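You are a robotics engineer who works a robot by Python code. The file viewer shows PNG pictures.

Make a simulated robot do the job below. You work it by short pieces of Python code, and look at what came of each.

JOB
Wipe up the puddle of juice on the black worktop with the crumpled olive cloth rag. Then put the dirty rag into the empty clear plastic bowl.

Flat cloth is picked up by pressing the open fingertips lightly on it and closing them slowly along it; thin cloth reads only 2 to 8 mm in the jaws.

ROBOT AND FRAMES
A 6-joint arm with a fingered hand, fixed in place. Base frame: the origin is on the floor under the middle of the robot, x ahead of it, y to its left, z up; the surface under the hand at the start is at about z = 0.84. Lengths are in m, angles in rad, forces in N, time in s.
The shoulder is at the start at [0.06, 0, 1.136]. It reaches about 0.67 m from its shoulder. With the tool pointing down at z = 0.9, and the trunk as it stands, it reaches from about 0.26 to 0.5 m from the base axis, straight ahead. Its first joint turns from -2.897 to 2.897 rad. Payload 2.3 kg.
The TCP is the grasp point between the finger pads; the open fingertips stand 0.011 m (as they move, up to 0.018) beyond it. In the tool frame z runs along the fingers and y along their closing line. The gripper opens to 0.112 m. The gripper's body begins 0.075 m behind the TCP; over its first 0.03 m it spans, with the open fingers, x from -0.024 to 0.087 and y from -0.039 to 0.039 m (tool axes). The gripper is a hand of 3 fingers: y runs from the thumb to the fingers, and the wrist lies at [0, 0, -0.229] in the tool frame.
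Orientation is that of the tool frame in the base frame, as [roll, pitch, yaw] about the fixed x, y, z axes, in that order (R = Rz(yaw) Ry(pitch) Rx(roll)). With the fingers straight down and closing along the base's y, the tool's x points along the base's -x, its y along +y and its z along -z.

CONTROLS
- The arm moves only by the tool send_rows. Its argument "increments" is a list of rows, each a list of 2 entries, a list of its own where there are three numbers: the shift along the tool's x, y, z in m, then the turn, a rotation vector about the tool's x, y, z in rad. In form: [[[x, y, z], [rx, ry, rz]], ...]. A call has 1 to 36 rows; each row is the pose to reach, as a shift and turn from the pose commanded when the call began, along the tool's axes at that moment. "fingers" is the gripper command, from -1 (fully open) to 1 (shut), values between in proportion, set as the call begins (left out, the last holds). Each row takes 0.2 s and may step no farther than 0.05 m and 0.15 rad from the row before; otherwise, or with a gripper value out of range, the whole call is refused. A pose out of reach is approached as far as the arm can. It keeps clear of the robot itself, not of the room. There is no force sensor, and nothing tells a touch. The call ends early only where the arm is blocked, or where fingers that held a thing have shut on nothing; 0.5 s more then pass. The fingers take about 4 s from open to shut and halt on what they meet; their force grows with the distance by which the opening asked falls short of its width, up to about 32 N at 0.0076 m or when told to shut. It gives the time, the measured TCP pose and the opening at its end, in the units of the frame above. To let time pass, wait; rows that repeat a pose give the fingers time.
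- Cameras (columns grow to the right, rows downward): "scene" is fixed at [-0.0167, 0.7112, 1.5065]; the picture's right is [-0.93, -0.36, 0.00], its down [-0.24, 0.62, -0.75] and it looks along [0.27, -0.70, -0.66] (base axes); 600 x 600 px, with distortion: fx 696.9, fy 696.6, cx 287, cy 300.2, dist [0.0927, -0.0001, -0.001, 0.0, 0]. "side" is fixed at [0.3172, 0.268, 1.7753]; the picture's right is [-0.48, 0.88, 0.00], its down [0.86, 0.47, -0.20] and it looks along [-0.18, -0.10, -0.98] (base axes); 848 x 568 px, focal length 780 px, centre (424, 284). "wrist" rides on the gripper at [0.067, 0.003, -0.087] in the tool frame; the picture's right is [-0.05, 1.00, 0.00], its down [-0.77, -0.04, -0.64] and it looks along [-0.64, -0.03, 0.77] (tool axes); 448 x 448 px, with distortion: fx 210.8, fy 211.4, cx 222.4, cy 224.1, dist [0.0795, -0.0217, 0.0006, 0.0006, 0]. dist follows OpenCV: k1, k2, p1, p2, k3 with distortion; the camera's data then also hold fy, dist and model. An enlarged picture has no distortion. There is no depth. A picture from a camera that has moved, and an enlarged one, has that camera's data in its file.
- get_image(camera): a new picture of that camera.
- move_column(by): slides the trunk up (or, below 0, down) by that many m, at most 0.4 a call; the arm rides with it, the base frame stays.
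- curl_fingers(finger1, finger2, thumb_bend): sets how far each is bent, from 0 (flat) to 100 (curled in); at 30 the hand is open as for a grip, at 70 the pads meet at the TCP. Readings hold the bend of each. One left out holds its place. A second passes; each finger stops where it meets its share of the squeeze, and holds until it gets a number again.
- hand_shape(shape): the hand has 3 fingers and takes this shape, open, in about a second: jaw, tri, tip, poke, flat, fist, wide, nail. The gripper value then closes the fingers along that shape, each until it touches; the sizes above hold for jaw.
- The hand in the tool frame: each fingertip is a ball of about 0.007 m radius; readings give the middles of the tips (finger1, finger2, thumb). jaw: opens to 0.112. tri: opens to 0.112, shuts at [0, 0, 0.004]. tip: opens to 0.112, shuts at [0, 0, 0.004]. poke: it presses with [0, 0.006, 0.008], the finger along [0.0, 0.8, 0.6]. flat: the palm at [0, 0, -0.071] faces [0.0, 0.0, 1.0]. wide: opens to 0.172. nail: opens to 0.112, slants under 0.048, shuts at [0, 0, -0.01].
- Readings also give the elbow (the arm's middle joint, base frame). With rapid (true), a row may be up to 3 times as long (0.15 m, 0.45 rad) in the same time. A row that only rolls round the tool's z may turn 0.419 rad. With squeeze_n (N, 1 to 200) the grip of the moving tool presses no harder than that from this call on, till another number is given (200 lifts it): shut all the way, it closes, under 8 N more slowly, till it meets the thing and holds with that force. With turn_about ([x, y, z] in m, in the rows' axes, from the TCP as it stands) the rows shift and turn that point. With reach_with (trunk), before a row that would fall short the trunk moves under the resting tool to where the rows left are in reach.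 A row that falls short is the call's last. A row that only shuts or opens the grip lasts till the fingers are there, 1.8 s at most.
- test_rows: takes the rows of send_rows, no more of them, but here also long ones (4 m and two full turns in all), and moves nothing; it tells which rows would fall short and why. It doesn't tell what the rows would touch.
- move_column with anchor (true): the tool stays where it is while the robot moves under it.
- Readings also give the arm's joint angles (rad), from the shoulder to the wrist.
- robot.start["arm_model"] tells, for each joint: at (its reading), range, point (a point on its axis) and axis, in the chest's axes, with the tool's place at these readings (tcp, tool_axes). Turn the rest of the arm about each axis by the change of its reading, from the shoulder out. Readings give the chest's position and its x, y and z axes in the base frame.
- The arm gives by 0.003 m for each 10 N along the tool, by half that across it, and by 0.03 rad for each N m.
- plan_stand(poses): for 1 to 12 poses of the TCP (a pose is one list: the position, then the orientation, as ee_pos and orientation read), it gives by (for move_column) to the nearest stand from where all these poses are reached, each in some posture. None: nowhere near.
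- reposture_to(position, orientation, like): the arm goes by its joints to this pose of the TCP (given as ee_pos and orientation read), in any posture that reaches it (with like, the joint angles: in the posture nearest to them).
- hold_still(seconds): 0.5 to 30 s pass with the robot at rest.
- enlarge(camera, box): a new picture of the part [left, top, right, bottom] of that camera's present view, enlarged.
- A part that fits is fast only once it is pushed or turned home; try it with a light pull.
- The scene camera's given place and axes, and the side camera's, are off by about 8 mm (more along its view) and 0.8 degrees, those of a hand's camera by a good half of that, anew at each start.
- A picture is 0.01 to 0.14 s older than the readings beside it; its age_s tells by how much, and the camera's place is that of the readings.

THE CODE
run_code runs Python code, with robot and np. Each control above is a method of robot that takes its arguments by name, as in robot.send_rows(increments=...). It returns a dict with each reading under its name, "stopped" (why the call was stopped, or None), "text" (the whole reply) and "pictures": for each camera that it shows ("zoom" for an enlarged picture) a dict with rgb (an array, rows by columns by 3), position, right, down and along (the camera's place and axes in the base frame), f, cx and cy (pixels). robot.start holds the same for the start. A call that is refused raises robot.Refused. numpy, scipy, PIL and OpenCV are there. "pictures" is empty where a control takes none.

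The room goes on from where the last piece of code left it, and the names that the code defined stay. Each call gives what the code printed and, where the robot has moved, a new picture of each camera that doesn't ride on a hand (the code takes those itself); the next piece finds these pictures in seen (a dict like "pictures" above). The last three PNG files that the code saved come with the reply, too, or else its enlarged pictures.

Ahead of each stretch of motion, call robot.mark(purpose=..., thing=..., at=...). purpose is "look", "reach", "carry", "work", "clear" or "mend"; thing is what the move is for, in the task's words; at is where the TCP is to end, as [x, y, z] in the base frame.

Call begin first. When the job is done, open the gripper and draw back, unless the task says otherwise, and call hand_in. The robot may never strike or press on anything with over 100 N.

Request:
begin()

```text
The code runs in /workdir/runs/start0.
clock: 0.0
ee_pos: [0.2955, 0.1632, 1.1385]
orientation: [-3.14, 0.001, -3.141]
gripper_width: 0.112
shape: jaw
bend: [30.0, 30.0, 30.0]
fingertips: [[0.0101, 0.062, 0.0054], [-0.0098, 0.0619, 0.0049], [-0.0001, -0.0631, 0.0036]]
joint angles: [-0.599, 0.194, 0.0, 1.463, -0.559, 1.792, -1.531]
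elbow: [0.1229, 0.0421, 1.3516]
trunk travel left (down, up): [-0.491, 0.099]
chest position: [-0.0003, 0.0026, 1.1356]
chest axes: [[1.0, 0.0, 0.0006], [0.0, 1.0, -0.0015], [-0.0006, 0.0015, 1.0]]
at 0 s; pictures: scene, side
```

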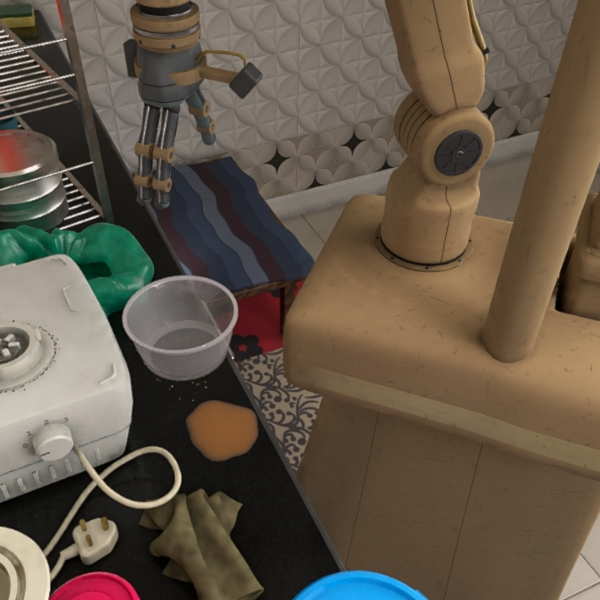

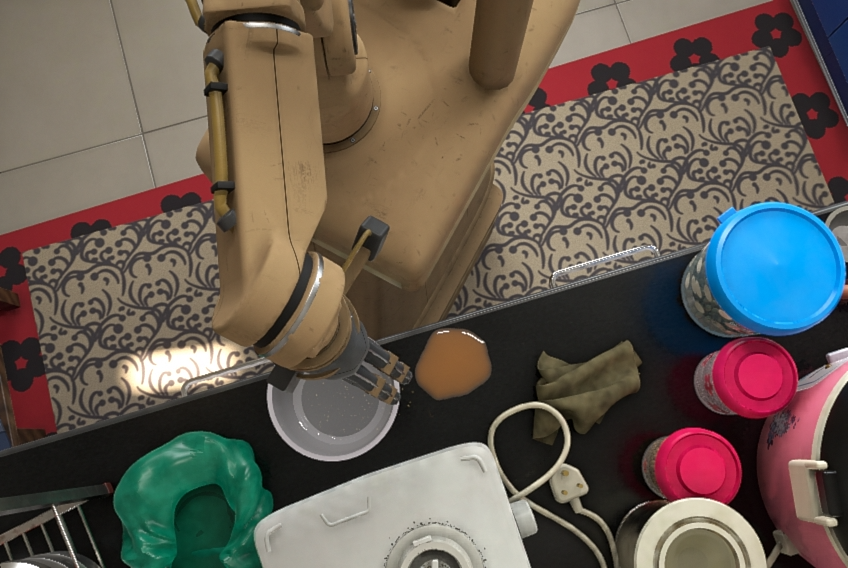

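```python
print(robot.start.keys())
print(robot.start['arm_model'])
for k,p in robot.start['pictures'].items():
    print(k,{a:b for a,b in p.items() if a!='rgb'})
z1=robot.enlarge(camera='side',box=[400,290,680,480])
z2=robot.enlarge(camera='scene',box=[100,370,330,600])
w=robot.get_image(camera='wrist')
from PIL import Image
Image.fromarray(z1['pictures']['zoom']['rgb']).save('z1.png')
Image.fromarray(z2['pictures']['zoom']['rgb']).save('z2.png')
Image.fromarray(w['pictures']['wrist']['rgb']).resize((896,896)).save('w.png')
print({a:b for a,b in w['pictures']['wrist'].items() if a!='rgb'})
print({a:b for a,b in z1['pictures']['zoom'].items() if a!='rgb'})
```

```text
dict_keys(['stopped', 'text', 'clock', 'ee_pos', 'orientation', 'gripper_width', 'shape', 'bend', 'fingertips', 'joint angles', 'elbow', 'trunk travel left (down, up)', 'chest position', 'chest axes', 'pictures', 'arm_model'])
{'at': [-0.5983, 0.19373, 0.0, 1.46189, -0.55851, 1.7928, -1.53153], 'range': [[-2.86234, 2.86234], [-1.46608, 2.05949], [0.0, 0.0], [0.03491, 2.56563], [-2.86234, 2.86234], [-2.86234, 2.86234], [-3.00197, 3.00197]], 'point': [[0.0606, -0.0015, -0.1415], [0.0607, -0.0017, -0.0003], [0.0717, 0.0056, 0.0671], [0.1216, 0.0393, 0.2185], [0.1794, 0.0786, 0.2427], [0.2976, 0.1593, 0.2305], [0.2976, 0.1594, 0.1605]], 'axis': [[-0.0006, 0.0015, -1.0], [-0.5632, 0.8263, 0.0016], [0.0, 0.0, 0.0], [-0.5632, 0.8263, 0.0016], [0.8233, 0.5613, -0.0845], [-0.0342, 0.8663, -0.4983], [-0.0006, 0.0021, -1.0]], 'slides': [False, False, False, False, False, False, False], 'tcp': [0.2975, 0.1597, 0.0018], 'tool_axes': [[-1.0, 0.0001, 0.0006], [0.0001, 1.0, 0.0021], [-0.0006, 0.0021, -1.0]]}
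scene {'position': array([-0.0167,  0.7112,  1.5065]), 'right': array([-0.9343, -0.3564,  0.    ]), 'down': array([-0.2369,  0.6211, -0.747 ]), 'along': array([ 0.2662, -0.698 , -0.6648]), 'f': 696.9, 'cx': 287.0, 'cy': 300.2, 'fy': 696.6, 'dist': array([ 0.0927, -0.0001, -0.001 ,  0.    ,  0.    ]), 'model': 'radial', 'age_s': 0.035}
wrist {'position': array([0.2297, 0.1657, 1.2235]), 'right': array([ 4.780e-02,  9.989e-01, -4.000e-04]), 'down': array([ 0.7709, -0.0366,  0.636 ]), 'along': array([ 0.6353, -0.0307, -0.7717]), 'f': 210.8, 'cx': 222.4, 'cy': 224.1, 'fy': 211.4, 'dist': array([ 0.0795, -0.0217,  0.0006,  0.0006,  0.    ]), 'model': 'radial', 'age_s': 0.031}
side {'position': array([0.3172, 0.268 , 1.7753]), 'right': array([-0.4774,  0.8787,  0.    ]), 'down': array([ 0.8606,  0.4676, -0.2019]), 'along': array([-0.1774, -0.0964, -0.9794]), 'f': 780.3, 'cx': 424.0, 'cy': 284.0, 'age_s': 0.025}
{'position': array([0.2297, 0.1657, 1.2235]), 'right': array([ 4.780e-02,  9.989e-01, -4.000e-04]), 'down': array([ 0.7709, -0.0366,  0.636 ]), 'along': array([ 0.6353, -0.0307, -0.7717]), 'f': 210.8, 'cx': 222.4, 'cy': 224.1, 'fy': 211.4, 'dist': array([ 0.0795, -0.0217,  0.0006,  0.0006,  0.    ]), 'model': 'radial', 'age_s': 0.031}
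{'position': array([0.3172, 0.268 , 1.7753]), 'right': array([-0.4774,  0.8787,  0.    ]), 'down': array([ 0.8606,  0.4676, -0.2019]), 'along': array([-0.1774, -0.0964, -0.9794]), 'f': 2332.6, 'cx': 77.2, 'cy': -17.9, 'age_s': 0.025}
at 0 s; pictures: z1.png, z2.png, w.png
```

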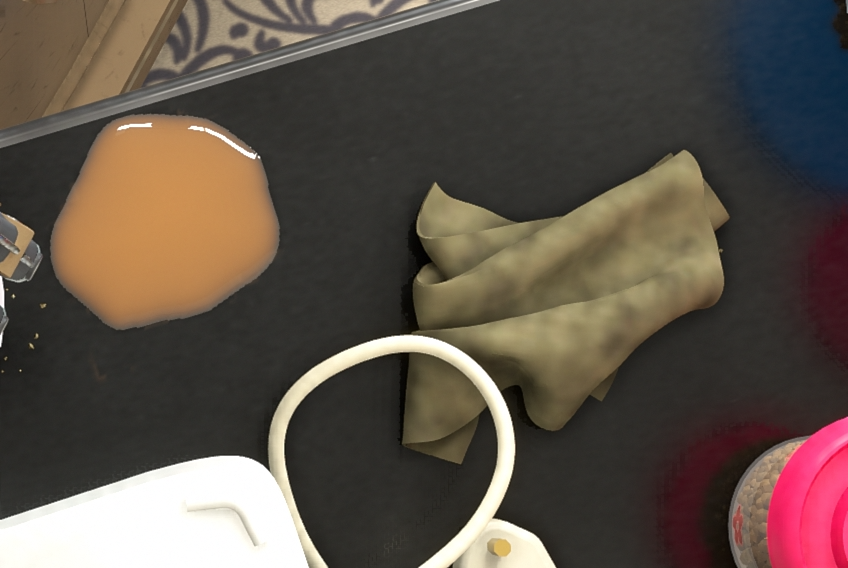

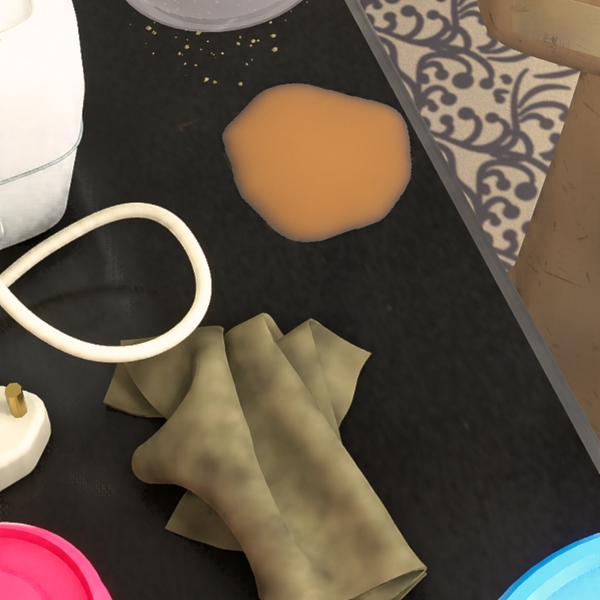

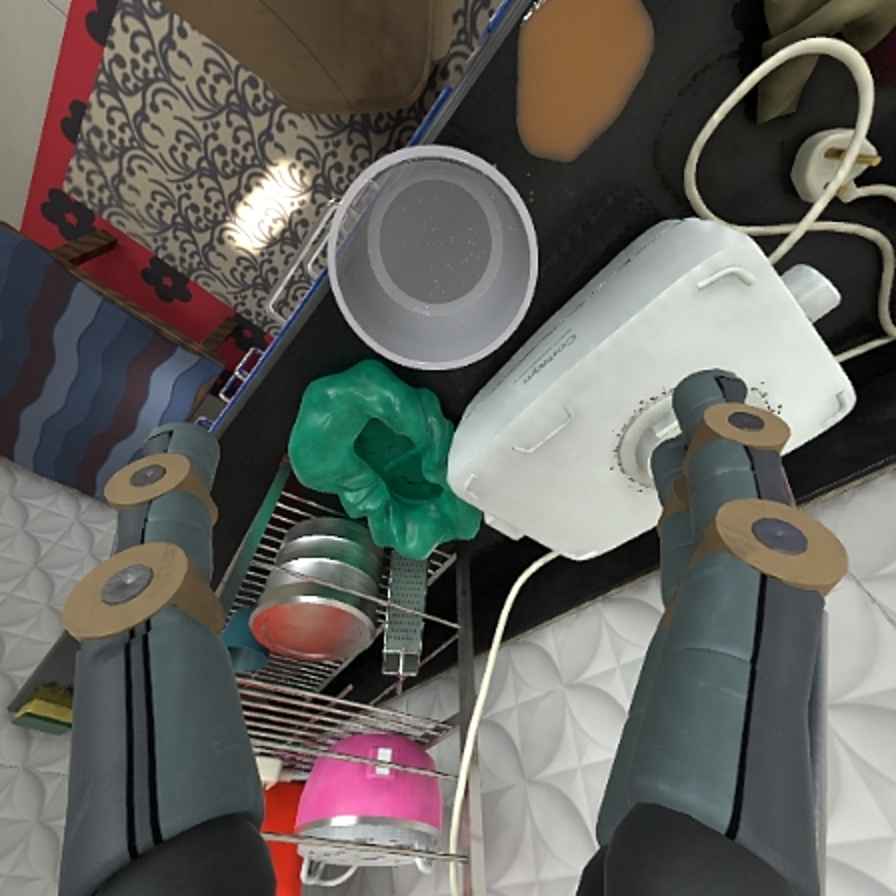

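```python
import cv2
from scipy.spatial.transform import Rotation as Rot
np.set_printoptions(precision=4,suppress=True)
def ray(p,u,v):
    fy=p.get('fy',p['f'])
    if 'dist' in p and p['dist'] is not None:
        K=np.array([[p['f'],0,p['cx']],[0,fy,p['cy']],[0,0,1.]])
        x,y=cv2.undistortPoints(np.array([[[u,v]]],float),K,np.array(p['dist'],float))[0,0]
    else:
        x,y=(u-p['cx'])/p['f'],(v-p['cy'])/fy
    d=np.array(p['right'])*x+np.array(p['down'])*y+np.array(p['along'])
    return np.array(p['position']),d/np.linalg.norm(d)
def onz(p,u,v,z):
    o,d=ray(p,u,v); return o+d*(z-o[2])/d[2]
def proj(p,X):
    X=np.atleast_2d(X)-p['position']
    c=np.stack([X@p['right'],X@p['down'],X@p['along']],1)
    K=np.array([[p['f'],0,p['cx']],[0,p.get('fy',p['f']),p['cy']],[0,0,1.]])
    return cv2.projectPoints(c,np.zeros(3),np.zeros(3),K,np.array(p.get('dist',np.zeros(5)),float))[0][:,0]
def tri(*obs):
    A=np.zeros((3,3));b=np.zeros(3);rs=[]
    for p,u,v in obs:
        o,d=ray(p,u,v);M=np.eye(3)-np.outer(d,d);A+=M;b+=M@o;rs.append((o,M))
    X=np.linalg.solve(A,b)
    return X,[round(float(np.linalg.norm(M@(X-o))),4) for o,M in rs]
S0=robot.start['pictures']['side'];C0=robot.start['pictures']['scene'];W0=w['pictures']['wrist']
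Z1=z1['pictures']['zoom'];Z2=z2['pictures']['zoom']
print('rag corner a',tri((Z1,435,183),(Z2,371,353)))
print('rag corner b',tri((Z1,462,463),(Z2,104,403),(W0,758/2,123/2)))
print('rag corner b2',tri((Z1,403,443),(Z2,122,341)))
print('rag corner c',tri((Z1,603,401),(Z2,165,528)))
print('rag bump',tri((Z1,550,428),(Z2,134,465)))
print('rag fold1',tri((Z1,417,277),(Z2,265,314)))
print('rag fold2',tri((Z1,416,331),(Z2,222,327)))
print('rag fold0',tri((Z1,419,236),(Z2,311,320)))
print('rag far',tri((Z1,686,151),(Z2,426,570)))
print('stain',tri((Z1,98,372),(Z2,186,125)))
print('crumb',tri((Z1,43,305),(Z2,240,81)))
print('pin',tri((Z1,500,547),(Z2,14,387)))
for uv in [(52,245),(110,120),(160,113),(215,122),(260,155),(279,235),(265,272),(210,312),(120,329),(65,285)]:
    print(uv,onz(Z1,*uv,.84))
print()
for uv in [(222,135),(260,92),(300,83),(390,105),(411,135),(408,185),(375,225),(305,241),(245,200)]:
    print(uv,onz(Z2,*uv,.84))
print('edge',onz(Z1,0,148,.84),onz(Z1,497,0,.84),onz(Z2,345,0,.84),onz(Z2,600,475,.84))
```

```text
rag corner a (array([0.1632, 0.3451, 0.8643]), [0.009, 0.009])
rag corner b (array([0.2591, 0.3945, 0.8384]), [0.0154, 0.01, 0.0112])
rag corner b2 (array([0.2575, 0.3786, 0.8685]), [0.0079, 0.0079])
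rag corner c (array([0.2061, 0.4396, 0.8632]), [0.0078, 0.0078])
rag bump (array([0.2259, 0.425 , 0.871 ]), [0.0079, 0.0079])
rag fold1 (array([0.2026, 0.3545, 0.884 ]), [0.01, 0.01])
rag fold2 (array([0.2191, 0.3632, 0.8777]), [0.0087, 0.0087])
rag fold0 (array([0.187 , 0.348 , 0.8787]), [0.0092, 0.0092])
rag far (array([0.1071, 0.4242, 0.8739]), [0.0087, 0.0087])
stain (array([0.2899, 0.264 , 0.857 ]), [0.0089, 0.0089])
crumb (array([0.2779, 0.233 , 0.8585]), [0.0092, 0.0092])
pin (array([0.275 , 0.4237, 0.8936]), [0.0072, 0.0072])
(52, 245) [0.247  0.2184 0.84  ]
(110, 120) [0.1915 0.2148 0.84  ]
(160, 113) [0.1793 0.2312 0.84  ]
(215, 122) [0.1719 0.2525 0.84  ]
(260, 155) [0.1751 0.2747 0.84  ]
(279, 235) [0.2001 0.2963 0.84  ]
(265, 272) [0.2158 0.2982 0.84  ]
(210, 312) [0.2403 0.2863 0.84  ]
(120, 329) [0.2633 0.2581 0.84  ]
(65, 285) [0.2585 0.2305 0.84  ]

(222, 135) [0.2868 0.2574 0.84  ]
(260, 92) [0.2817 0.2282 0.84  ]
(300, 83) [0.2665 0.2165 0.84  ]
(390, 105) [0.2216 0.2136 0.84  ]
(411, 135) [0.2056 0.2265 0.84  ]
(408, 185) [0.196 0.253 0.84 ]
(375, 225) [0.2012 0.2781 0.84  ]
(305, 241) [0.2263 0.2967 0.84  ]
(245, 200) [0.2605 0.2864 0.84  ]
edge [0.2227 0.1812 0.84  ] [0.0724 0.3303 0.84  ] [0.2685 0.1604 0.84  ] [0.0719 0.355  0.84  ]
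at 0 s; pictures: none, as the robot has not moved
```

```python
def zoom(cam,box,name):
    z=robot.enlarge(camera=cam,box=box)['pictures']['zoom'];Image.fromarray(z['rgb']).save(name);return z
def Rm(r): return Rot.from_euler('xyz',r['orientation']).as_matrix()
def tips(r): return np.array(r['ee_pos'])+np.array(r['fingertips'])@Rm(r).T
def mark(p,X,name,sc=1):
    im=cv2.resize(np.ascontiguousarray(p['rgb']),None,fx=sc,fy=sc,interpolation=cv2.INTER_CUBIC)
    for u,v in proj(p,X):
        cv2.drawMarker(im,(int((u+.5)*sc),int((v+.5)*sc)),(255,0,0),cv2.MARKER_CROSS,12,1)
    Image.fromarray(im).save(name)
Z3=zoom('side',[320,330,461,425],'a.png');Z4=zoom('scene',[120,105,230,215],'b.png')
T0=tips(robot.start)
mark(Z3,T0,'a.png');mark(Z4,T0,'b.png');mark(W0,T0,'c.png',2)
print(proj(Z3,T0),proj(Z4,T0),proj(W0,T0)*2)
```

```text
[[ 460.5382  325.7737]
 [ 389.118   454.3724]
 [-365.1538  -42.7873]] [[285.9371 522.8572]
 [185.035  497.5593]
 [536.1096 173.4151]] [[705.3179 377.5572]
 [679.6376 443.9719]
 [205.4977 436.5322]]
at 0 s; pictures: a.png, b.png, c.png
```

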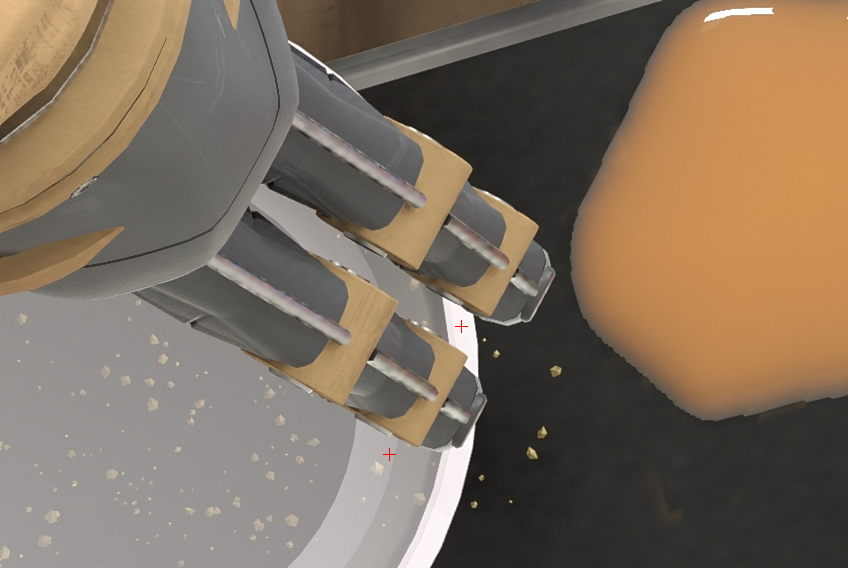

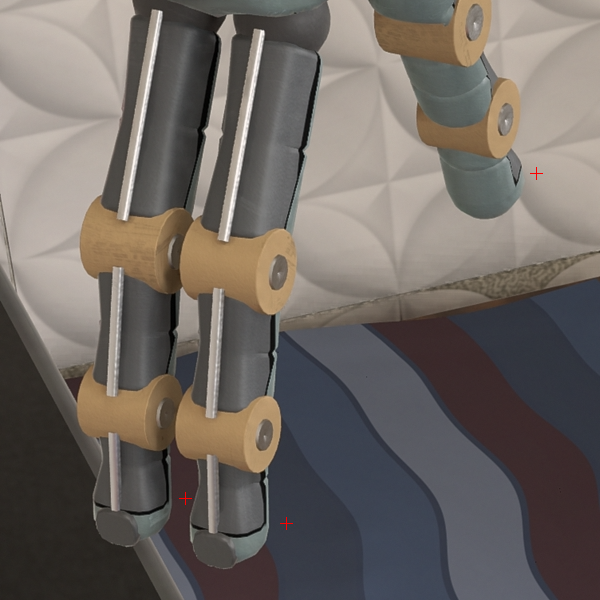

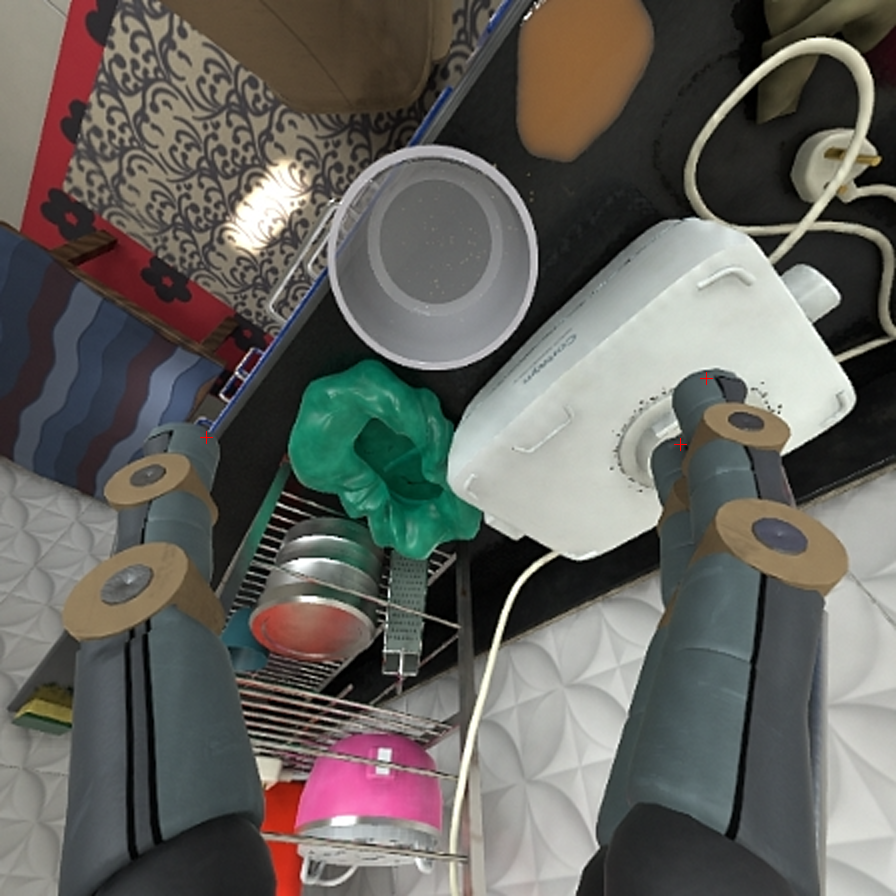

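```python
Z5=zoom('scene',[110,265,270,425],'a.png')
Z6=zoom('side',[250,350,560,568],'b.png')
Z7=zoom('scene',[0,240,200,440],'c.png')
```

```text
at 0 s; pictures: a.png, b.png, c.png
```

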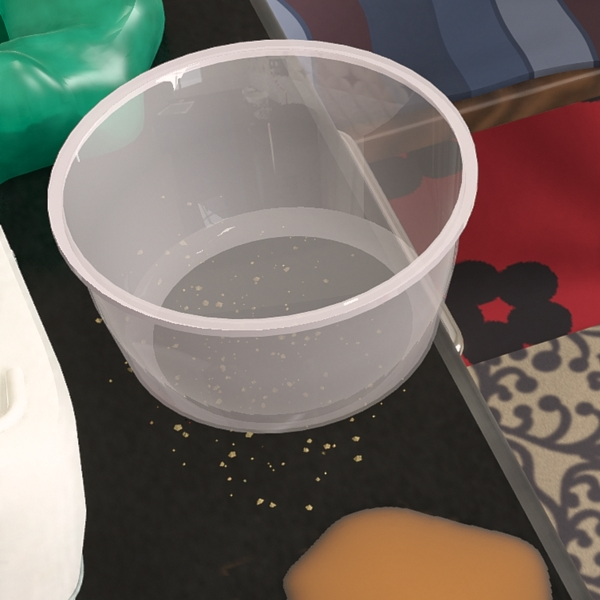

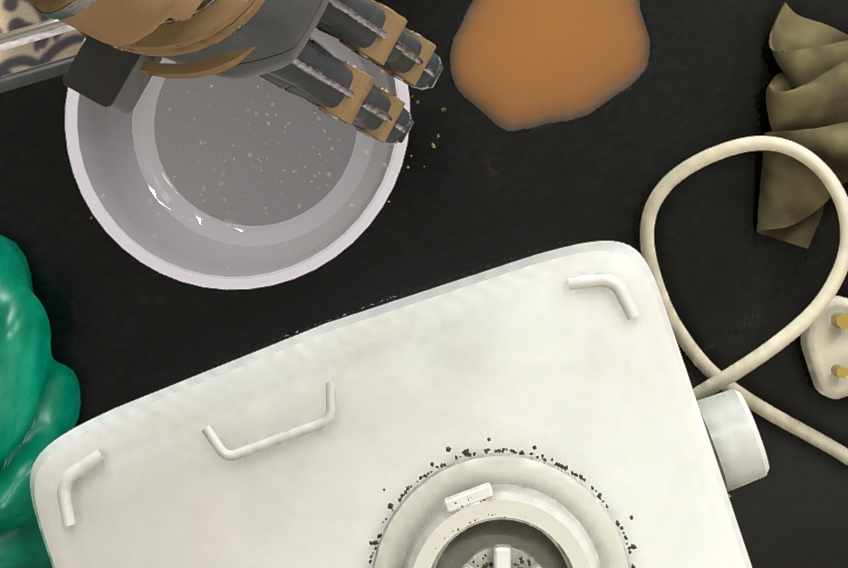

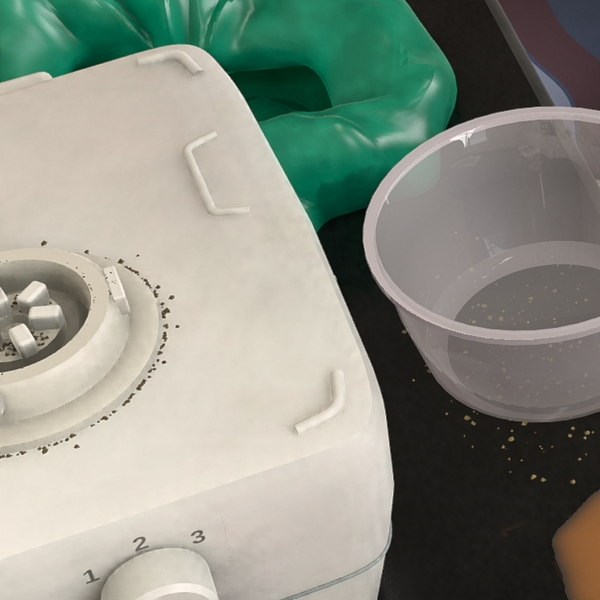

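```python
from scipy.optimize import least_squares
for p in (S0,Z1,Z3,Z6): p['cam']=0
for p in (C0,Z2,Z4,Z5,Z7): p['cam']=1
W0['cam']=2
def corr(p,th):
    t=th[6*p['cam']:6*p['cam']+6]
    A=np.stack([p['right'],p['down'],p['along']],1)
    q=dict(p);q['position']=p['position']+A@t[:3]
    B=A@Rot.from_rotvec(t[3:]).as_matrix()
    q['right'],q['down'],q['along']=B.T
    return q
known=[(Z3,T0[0],512,283,8),(Z3,T0[1],443,411,8),(Z4,T0[0],231,530,8),(Z4,T0[1],133,508,8),(Z4,T0[2],484,182,8),
 (W0,T0[0],353,199,3),(W0,T0[1],341,233,3),(W0,T0[2],93,226,3)]
h=lambda u,v:(W0,(u+.5)/2-.5,(v+.5)/2-.5,1.)
free=[ # (on table?, obs)
 (1,[(Z3,556,371,3),(Z5,309,507,2)]),
 (1,[(Z3,542,432,3),(Z5,273,505,2),h(532,191)]),
 (1,[(Z3,532,453,3),(Z5,260,501,2),h(532,197)]),
 (1,[(Z1,98,372,8),(Z2,186,125,8)]),
 (0,[(Z1,435,183,2),(Z2,371,353,2)]),
 (0,[(Z1,462,463,2),(Z2,104,403,2)]),
 (0,[(Z1,403,443,2),(Z2,122,341,2),h(758,123)]),
 (0,[(Z1,603,401,2),(Z2,165,528,2)]),
 (0,[(Z1,502,548,2),(Z2,14,387,2),h(877,160)]),
 (0,[(Z6,570,284,3),(Z7,337,371,3),h(699,283)]),
 (0,[(Z6,634,318,3),(Z7,297,429,3),h(752,283)]),
 (0,[(Z6,330,382,3),(Z7,249,210,3),h(565,407)]),
 (0,[(Z6,206,428,3),(Z7,216,134,3),h(516,445)]),
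 (0,[(Z6,101,454,3),(Z7,199,71,3),h(473,476)]),
 (0,[(Z6,70,526,3),(Z7,139,60,3),h(478,500)]),
]
def solve():
    X0=[tri(*[o[:3] for o in ob])[0] for _,ob in free]
    sg=np.array([.005,.005,.01,.009,.009,.009]*2+[.003,.003,.005,.006,.006,.006])
    def res(x):
        th=x[:18];zt=x[18];X=x[19:].reshape(-1,3)
        r=[th/sg,[(zt-.84)/.01]]
        for p,P,u,v,s in known: r.append((proj(corr(p,th),P)[0]-[u,v])/s)
        for (t,ob),P in zip(free,X):
            if t: r.append([(P[2]-zt-.0007)/.0005])
            for p,u,v,s in ob: r.append((proj(corr(p,th),P)[0]-[u,v])/s)
        return np.concatenate(r)
    s=least_squares(res,np.r_[np.zeros(18),.84,np.ravel(X0)],x_scale=.01)
    cov=np.linalg.inv(s.jac.T@s.jac)
    print(s.x[:18].reshape(3,6),s.x[18],np.sqrt(cov[18,18]));print(s.x[19:].reshape(-1,3));print(np.round(s.fun,1))
    return s.x[:18],s.x[18]
TH,ZT=solve()
```

```text
[[-0.0071 -0.0004 -0.0012 -0.009   0.0008  0.0003]
 [ 0.0012 -0.0031 -0.0064 -0.0032  0.0129 -0.0001]
 [ 0.0027 -0.0046  0.0048 -0.0034 -0.0053 -0.0101]] 0.8417478647575453 0.00351679514193525
[[0.2802 0.2251 0.8425]
 [0.2918 0.2283 0.8424]
 [0.2964 0.2285 0.8425]
 [0.2927 0.2566 0.8425]
 [0.1638 0.3397 0.8492]
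 [0.2559 0.3981 0.8481]
 [0.2612 0.3725 0.8509]
 [0.2083 0.4361 0.8478]
 [0.2776 0.4217 0.8871]
 [0.3207 0.3039 0.9712]
 [0.3209 0.3315 0.9708]
 [0.3975 0.2414 0.9708]
 [0.4338 0.2086 0.9703]
 [0.4616 0.1777 0.9716]
 [0.4892 0.1808 0.9717]]
[-1.4 -0.1 -0.1 -1.   0.1  0.   0.2 -0.6 -0.6 -0.4  1.4 -0.   0.9 -1.5
  1.  -0.6 -0.9 -1.7  0.2 -0.3  0.3 -0.6  0.3  0.4  0.2  0.1 -0.2 -0.1
  0.   0.7 -0.4  0.  -0.5  0.1 -0.3  0.1 -0.1  0.4  0.4  0.1 -0.1 -0.2
 -0.   0.4 -0.1  1.   0.5  0.  -0.2 -0.1  0.6  0.2  0.8  1.1  0.  -0.
  0.   0.   0.1  0.1  0.6  0.7 -0.2  0.   0.   0.  -0.  -2.4  0.1  0.2
  0.8  2.4 -0.1  0.   0.2  0.2 -0.   3.8 -0.2 -2.2 -2.1 -4.3 -3.  -0.8
 -0.8  0.8  1.   0.8  1.6 -1.2 -0.2 -0.   0.4  0.7  0.1 -0.1  0.2 -0.2
 -0.3  0.1 -0.7  0.7 -0.5 -0.4  0.4 -1.1  1.  -0.  -0.3 -0.3  0.1 -0.
  0.1  0.3 -0.7 -0.9  0.1 -0.7  0.1]
at 0 s; pictures: none, as the robot has not moved
```

```python
free[6]=(0,free[6][1][:2]); del free[5]
TH,ZT=solve()
K=lambda p:corr(p,TH)
def ortho(p,z,name=None,x0=0.0,x1=0.45,y0=0.05,y1=0.6,res=0.0006):
    xs=np.arange(x0,x1,res);ys=np.arange(y0,y1,res)
    G=np.stack(np.meshgrid(xs,ys,indexing='ij'),-1).reshape(-1,2)
    uv=proj(p,np.c_[G,np.full(len(G),z)]).reshape(len(xs),len(ys),2).astype(np.float32)
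    im=cv2.remap(np.ascontiguousarray(p['rgb']),uv[...,0],uv[...,1],cv2.INTER_CUBIC)
    for x in np.arange(np.ceil(x0/.05)*.05,x1,.05):
        r=int((x-x0)/res);cv2.line(im,(0,r),(len(ys),r),(0,160,160),1);cv2.putText(im,'x%.2f'%x,(2,r-2),0,.45,(255,255,0))
    for y in np.arange(np.ceil(y0/.05)*.05,y1,.05):
        c=int((y-y0)/res);cv2.line(im,(c,0),(c,len(xs)),(0,160,160),1);cv2.putText(im,'y%.2f'%y,(c+2,12),0,.45,(255,255,0))
    if name: Image.fromarray(im).save(name)
    return im
ortho(K(S0),ZT,'a.png');ortho(K(C0),ZT,'b.png')
a,b=K(Z1),K(Z2)
for n,o in dict(bump=((550,425),(138,462)),f1=((417,277),(265,314)),f2=((416,331),(222,327)),f0=((419,236),(311,320)),far=((686,151),(426,570))).items():
    print(n,tri((a,*o[0]),(b,*o[1])))
Z8=zoom('scene',[130,460,270,600],'c.png');Z8['cam']=1
```

```text
[[-0.0088 -0.0007 -0.0037 -0.0087  0.0035  0.0004]
 [ 0.0008 -0.0024 -0.0063 -0.0024  0.0132  0.0003]
 [ 0.0029 -0.0048  0.0049 -0.0044 -0.0059 -0.0116]] 0.8427607859938248 0.0035158685116576903
[[0.2798 0.2257 0.8435]
 [0.2916 0.2287 0.8434]
 [0.2961 0.2289 0.8435]
 [0.2924 0.2572 0.8435]
 [0.1634 0.3406 0.851 ]
 [0.26   0.3744 0.8558]
 [0.2079 0.4369 0.8499]
 [0.2776 0.422  0.8873]
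 [0.3207 0.3039 0.9712]
 [0.321  0.3316 0.9707]
 [0.3975 0.2415 0.971 ]
 [0.4338 0.2086 0.9705]
 [0.4617 0.1777 0.9718]
 [0.4893 0.1808 0.9719]]
[-1.8 -0.1 -0.4 -1.   0.4  0.   0.2 -0.5 -0.6 -0.3  1.5  0.   1.  -1.6
  1.  -0.7 -1.  -1.9  0.3 -0.3  0.4 -0.5  0.4  0.5  0.2  0.1 -0.2 -0.1
  0.1  0.6 -0.3 -0.  -0.5 -0.1 -0.3  0.2 -0.2  0.5  0.6  0.2 -0.1 -0.4
  0.1  0.5 -0.2  1.6  0.2 -0.  -0.4  0.   0.7  0.1  1.4  0.8  0.  -0.1
  0.   0.   0.1  0.1  0.8  0.8 -0.2 -0.  -0.1 -0.1  0.   0.   0.1  0.1
 -0.   2.8 -0.3 -2.3 -1.7 -3.4 -3.1 -1.2 -0.8  0.9  1.1  1.1  1.6 -1.6
 -0.3 -0.   0.6  1.   0.2 -0.2  0.1 -0.3 -0.3  0.2 -0.6  0.7 -0.6 -0.4
  0.5 -1.1  1.1 -0.  -0.3 -0.3  0.1 -0.1  0.1  0.3 -0.7 -1.   0.1 -0.7
  0.1]
bump (array([0.227 , 0.4209, 0.8594]), [0.0001, 0.0001])
f1 (array([0.2038, 0.3499, 0.8713]), [0.0019, 0.0019])
f2 (array([0.2207, 0.3588, 0.8651]), [0.0006, 0.0006])
f0 (array([0.1878, 0.3433, 0.8659]), [0.001, 0.001])
far (array([0.1065, 0.4216, 0.8604]), [0.0009, 0.0009])
at 0 s; pictures: a.png, b.png, c.png
```

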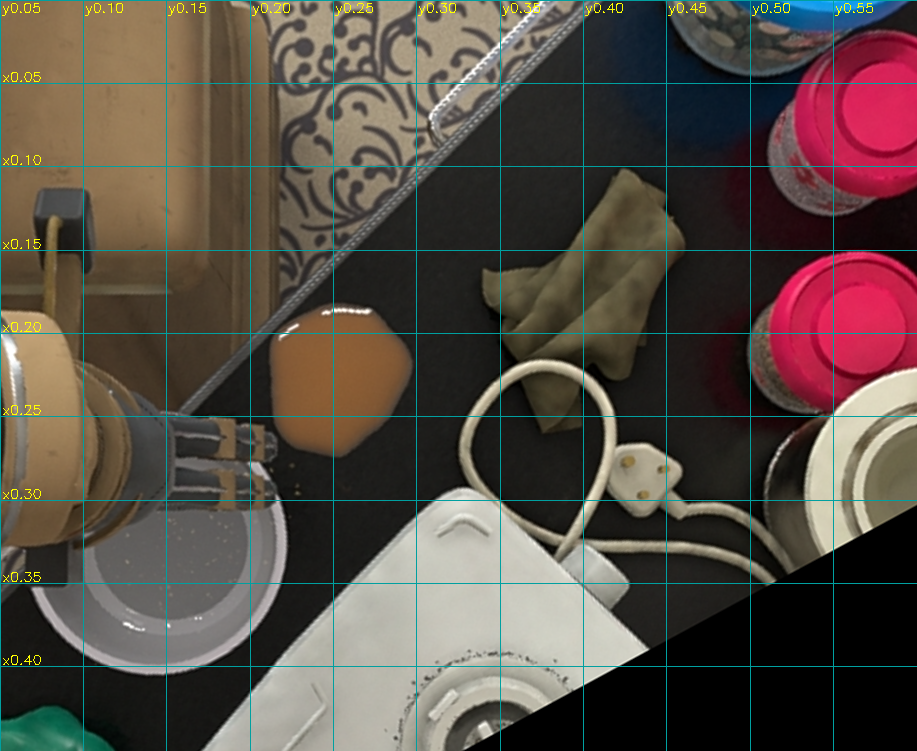

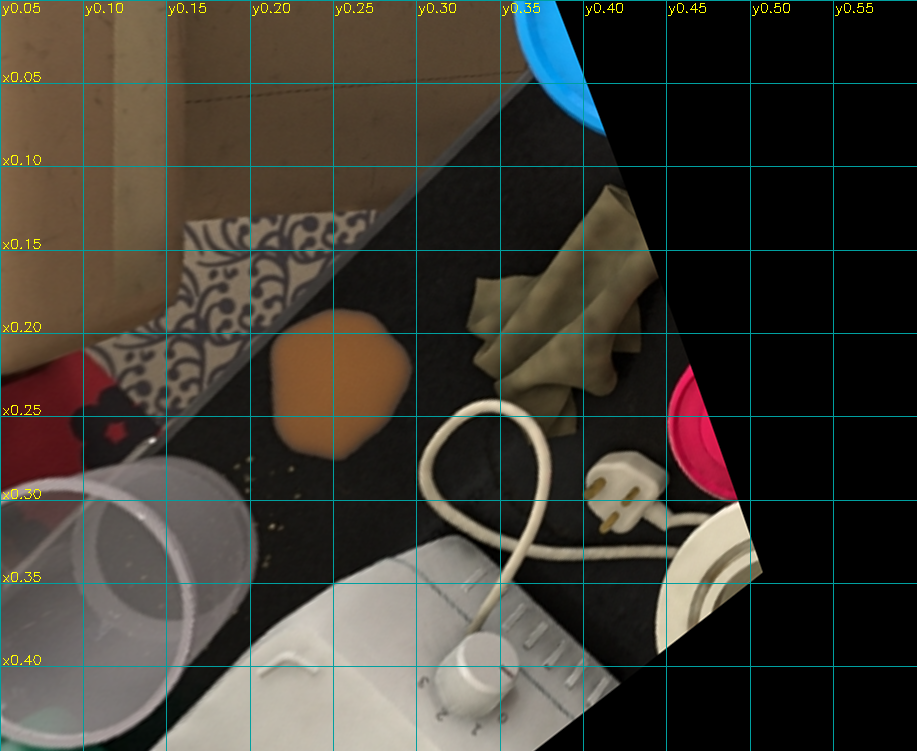

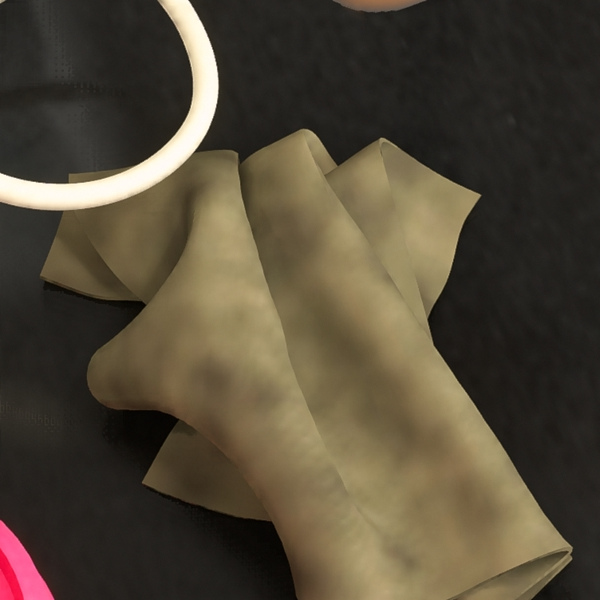

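```python
free[7]=(0,free[7][1][:2])
TH,ZT=solve()
# cord: match side-view points to the scene-view curve
cs=np.array([(0,285),(40,255),(80,228),(130,210),(165,216),(192,245),(204,285),(195,318),(165,343),(120,355),(70,345),(30,320),(0,290)],float)
cs=np.concatenate([np.linspace(cs[i],cs[i+1],20) for i in range(len(cs)-1)])
for uv in [(278,440),(295,395),(345,358),(410,343),(465,365),(500,420),(503,470)]:
    e=[tri((K(Z1),*uv),(K(Z2),*c)) for c in cs];d=np.array([x[1][0] for x in e])
    print(uv,[e[i][0] for i in range(1,len(d)-1) if d[i]<d[i-1] and d[i]<=d[i+1] and d[i]<.002])
def circ(obs,x0):
    def res(x): return [np.linalg.norm(onz(K(p),u,v,x[2])[:2]-x[:2])-x[3] for p,u,v in obs]
    s=least_squares(res,x0);return s.x,np.abs(s.fun).max()
print('bowl rim',circ([(Z5,48,200),(Z5,290,39),(Z5,478,165),(Z5,230,334),(Z5,100,292),(Z5,400,290),(Z6,65,130),(Z6,240,290),(Z6,115,238),(Z6,370,228),(W0,164,128),(W0,269,128),(W0,218,72),(W0,220,184)],[.33,.15,.91,.07]))
print('blue lid',circ([(S0,706,268),(S0,775,202),(S0,775,335),(S0,845,270),(C0,360,571),(C0,295,598),(C0,427,598),(C0,320,579),(C0,400,580)],[0,.5,1,.07]))
print('pink lid',circ([(S0,655,466),(S0,697,427),(S0,742,468),(S0,668,496),(C0,97,572),(C0,52,597),(C0,139,598)],[.2,.54,.95,.04]))
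print('chest corner',tri((K(S0),418,288),(K(C0),290,375)))
state=robot.start
def Ryaw(deg): return Rot.from_euler('z',np.radians(deg)).as_matrix()@np.diag([-1.,1,-1])
cmdP=np.array(state['ee_pos']);cmdR=Rm(state)
def rows(poses): return [[(cmdR.T@(np.array(P)-cmdP)).tolist(),Rot.from_matrix(cmdR.T@R).as_rotvec().tolist()] for P,R in poses]
print(robot.test_rows(increments=rows([([.18,.40,.98],Ryaw(-37)),([.18,.40,.855],Ryaw(-37)),([.2,.3,.93],Ryaw(-45)),([.21,.23,.855],Ryaw(-45)),([.25,.26,.855],Ryaw(-45)),([.23,.25,1.03],Ryaw(-45)),([.325,.148,1.03],Ryaw(-45)),([.325,.148,.9],Ryaw(-45))]))['text'])
```

```text
[[-0.007   0.0027  0.0065 -0.0062  0.     -0.0017]
 [ 0.0035 -0.0006 -0.0067  0.0006  0.0108 -0.0031]
 [ 0.0021 -0.0047  0.0044 -0.0035 -0.0026 -0.0039]] 0.8425153671591107 0.0035213499255482596
[[0.2797 0.2246 0.8432]
 [0.2913 0.228  0.8432]
 [0.2958 0.2282 0.8432]
 [0.2921 0.256  0.8432]
 [0.1636 0.3379 0.8474]
 [0.2599 0.3721 0.8524]
 [0.2078 0.4342 0.8449]
 [0.2779 0.4185 0.8785]
 [0.3201 0.3038 0.972 ]
 [0.3203 0.3313 0.9716]
 [0.3965 0.2416 0.9717]
 [0.4325 0.2091 0.9715]
 [0.46   0.1785 0.973 ]
 [0.4874 0.1817 0.9733]]
[-1.4  0.5  0.6 -0.7  0.  -0.2  0.7 -0.1 -0.7  0.1  1.2 -0.3  0.7 -1.6
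  0.9 -0.6 -0.4 -0.6  0.3 -0.3 -0.1 -0.7  0.1  0.1  0.2 -0.2 -0.3 -0.1
  0.3  0.6 -0.6  0.  -0.7  0.4  0.1  0.  -0.   0.1  0.1  0.  -0.1  0.2
 -0.   0.  -0.1 -0.2  0.2  0.1  0.2 -0.1  0.2  0.2 -0.3  0.8 -0.   0.
  0.  -0.  -0.   0.   0.2  0.2 -0.   0.   0.   0.  -0.   0.   0.2  0.2
 -0.  -0.1 -0.3 -0.4  0.1 -0.1 -0.4  0.5  0.5  0.2  0.9 -0.3  0.3 -0.4
 -0.3  0.  -0.8 -0.   0.6 -0.1 -0.6  0.  -1.1  0.6 -0.1 -0.1  0.2 -0.9
  0.7 -0.2  0.1  0.2 -0.   0.4 -0.1  0.1 -0.2 -0.3 -0.  -0.1 -0.1]
(278, 440) [array([0.2828, 0.328 , 0.8713]), array([0.2786, 0.3344, 0.7808])]
(295, 395) [array([0.2653, 0.3255, 0.8762]), array([0.2604, 0.3308, 0.8005])]
(345, 358) [array([0.2443, 0.3355, 0.8795]), array([0.2414, 0.3379, 0.8484])]
(410, 343) [array([0.2312, 0.352 , 0.9072]), array([0.2308, 0.3522, 0.9048]), array([0.2304, 0.3525, 0.9012]), array([0.2299, 0.3528, 0.8975]), array([0.2296, 0.3531, 0.8951]), array([0.2291, 0.3534, 0.8914]), array([0.2288, 0.3536, 0.8889]), array([0.2283, 0.3539, 0.8852])]
(465, 365) [array([0.232 , 0.3677, 0.9455]), array([0.2257, 0.3755, 0.8862])]
(500, 420) [array([0.2444, 0.3848, 0.9595]), array([0.2377, 0.395 , 0.891 ])]
(503, 470) [array([0.2584, 0.3946, 0.9518]), array([0.2541, 0.4033, 0.8973])]
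bowl rim (array([0.325 , 0.1535, 0.915 , 0.0718]), np.float64(0.0013638429715545075))
blue lid (array([-0.0078,  0.4992,  0.9762,  0.0716]), np.float64(0.0007059437773298122))
pink lid (array([0.2114, 0.5297, 0.9322, 0.0442]), np.float64(0.0018925787997749882))
chest corner (array([0.172 , 0.1732, 0.8784]), [0.0012, 0.0012])
every row is in reach
fingertips at the last pose, as now bent (base frame): [[0.363, 0.198, 0.894], [0.377, 0.184, 0.894], [0.281, 0.103, 0.895]]
at 0 s; pictures: scene, side
```

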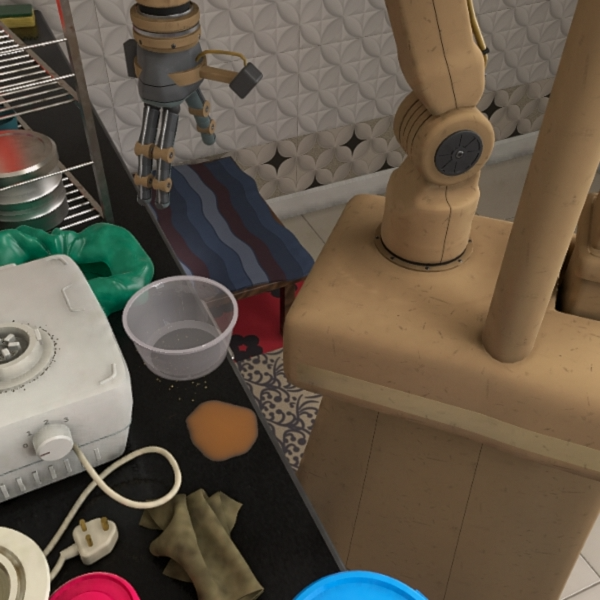

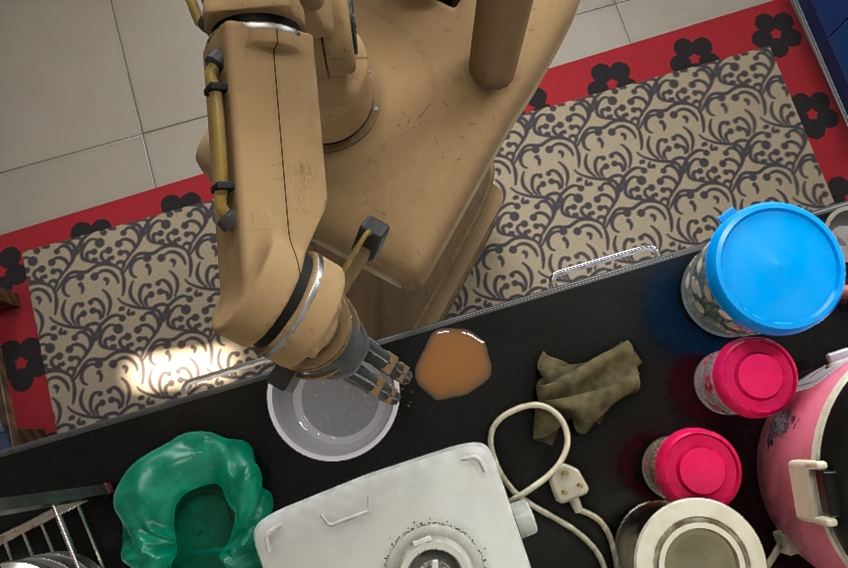

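```python
from scipy.interpolate import BPoly
cmdYaw=0.
def show(r): print({k:r[k] for k in ('stopped','clock','ee_pos','orientation','gripper_width','bend','fingertips')},'\ntips',tips(r))
def send(poses,**kw):
    global cmdP,cmdR,state
    state=robot.send_rows(increments=rows(poses),**kw)
    if state['stopped']: cmdP=np.array(state['ee_pos']);cmdR=Rm(state);print(state['text'])
    else: cmdP=np.array(poses[-1][0],float);cmdR=poses[-1][1]
    show(state);return state
def bez(pts,yaw,n):
    global cmdYaw
    B=BPoly(np.array([cmdP]+list(pts),float)[:,None,:],[0,1])
    t=np.arange(1,n+1)/n;s=t*t*(3-2*t)
    out=[(B(a),Ryaw(cmdYaw+(yaw-cmdYaw)*a)) for a in s];cmdYaw=yaw
    return out
def wrist(name=None):
    p=robot.get_image(camera='wrist')['pictures']['wrist'];p['cam']=2
    if name: Image.fromarray(p['rgb']).resize((896,896),Image.BICUBIC).save(name)
    return p
robot.mark(purpose='reach',thing='crumpled olive cloth rag',at=[.18,.397,.856])
send(bez([[.20,.33,1.12],[.18,.397,1.06],[.18,.397,.94]],-37,14))
W1=wrist('a.png')
Z9=zoom('scene',[110,400,310,600],'b.png');Z9['cam']=1
T1=tips(state);mark(K(Z9),T1,'b.png');mark(K(W1),T1,'a.png',2)
```

```text
{'stopped': None, 'clock': 3.9, 'ee_pos': [0.1808, 0.3966, 0.9402], 'orientation': [-3.14, 0.002, 2.493], 'gripper_width': 0.112, 'bend': [30.0, 30.0, 30.0], 'fingertips': [[0.0101, 0.062, 0.0054], [-0.0098, 0.0619, 0.0049], [-0.0004, -0.0639, 0.0046]]} 
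tips [[0.2102 0.4521 0.9347]
 [0.226  0.44   0.9352]
 [0.1425 0.3454 0.9357]]
at 4 s; pictures: scene, side, b.png, a.png
```

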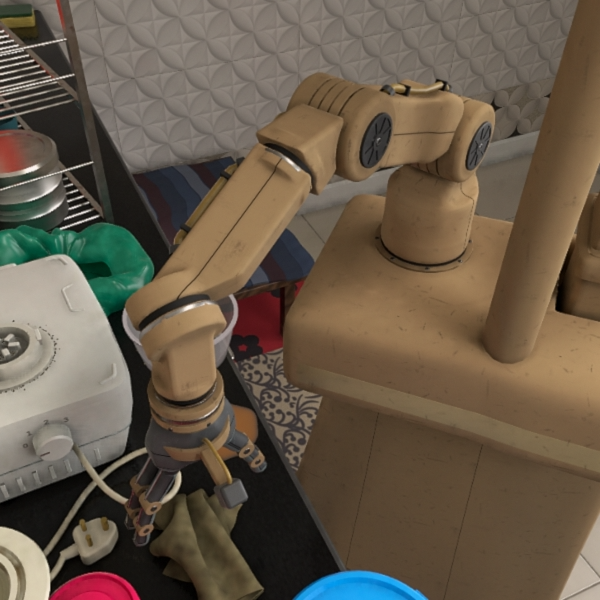

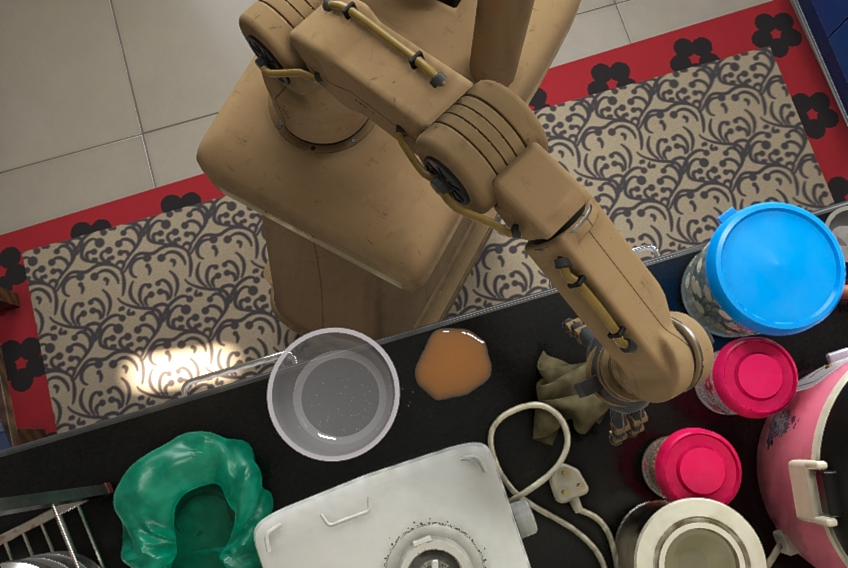

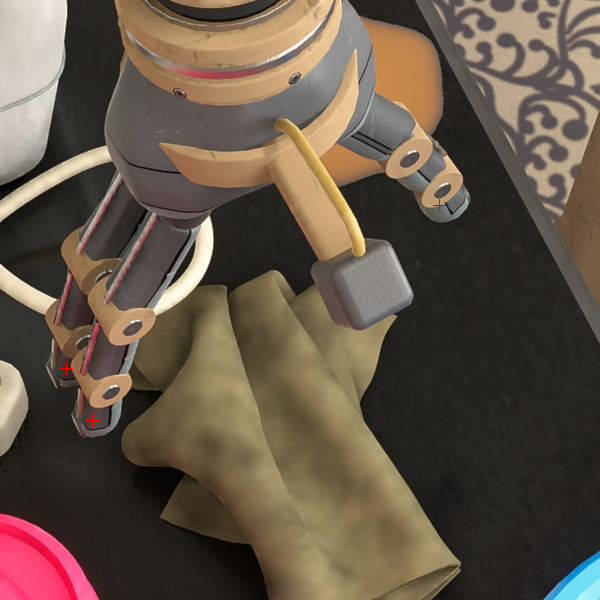

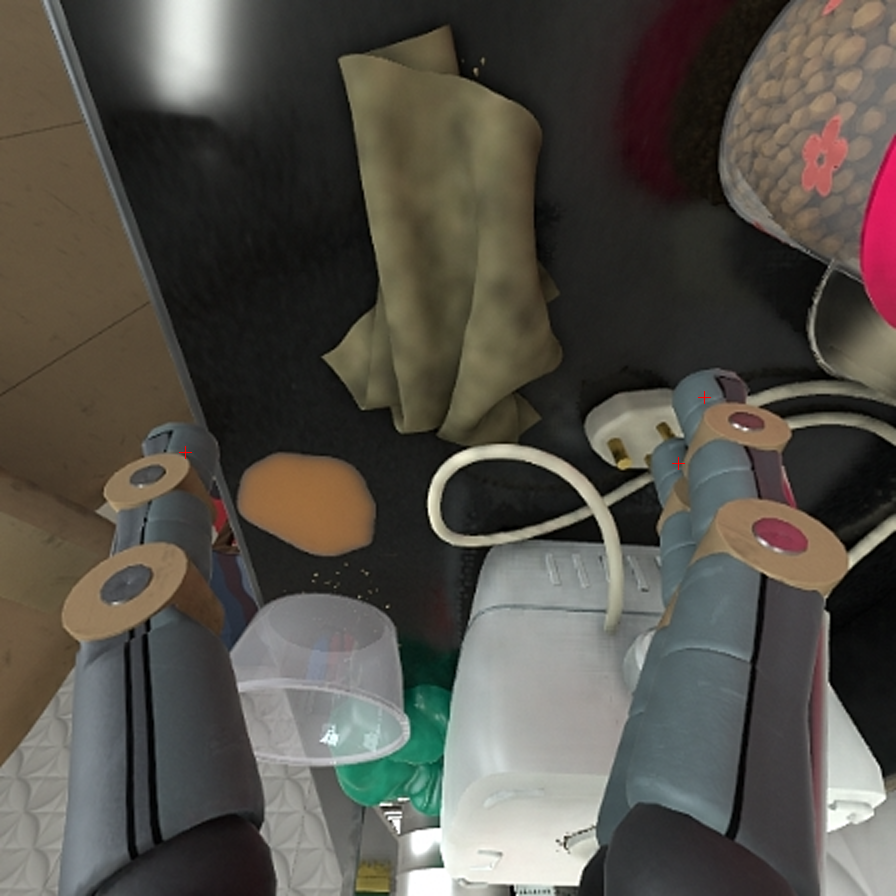

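```python
Z10=zoom('side',[520,300,730,450],'a.png');Z10['cam']=0
mark(K(Z10),T1,'a.png')
Z11=zoom('wrist',[110,215,215,320],'b.png');Z11['cam']=2
cr=np.array([[0.2797,0.2246,0.8432],[0.2913,0.228,0.8432],[0.2958,0.2282,0.8432]])
mark(K(Z11),cr,'b.png',2)
Z12=zoom('scene',[110,420,280,570],'c.png');Z12['cam']=1;mark(K(Z12),T1,'c.png')
print(proj(K(Z10),T1),proj(K(Z12),T1))
print(proj(K(W1),[[0.1636,0.3379,0.8474],[0.2078,0.4342,0.8449],[0.2779,0.4185,0.8785]])*2)
```

```text
[[454.959  503.2592]
 [391.2298 532.9712]
 [220.0334 107.3483]] [[107.9033 457.3612]
 [ 76.8275 395.9002]
 [516.6812 203.4474]]
[[315.6561 359.7252]
 [553.8821 295.9705]
 [618.5564 468.0426]]
at 4 s; pictures: a.png, b.png, c.png
```

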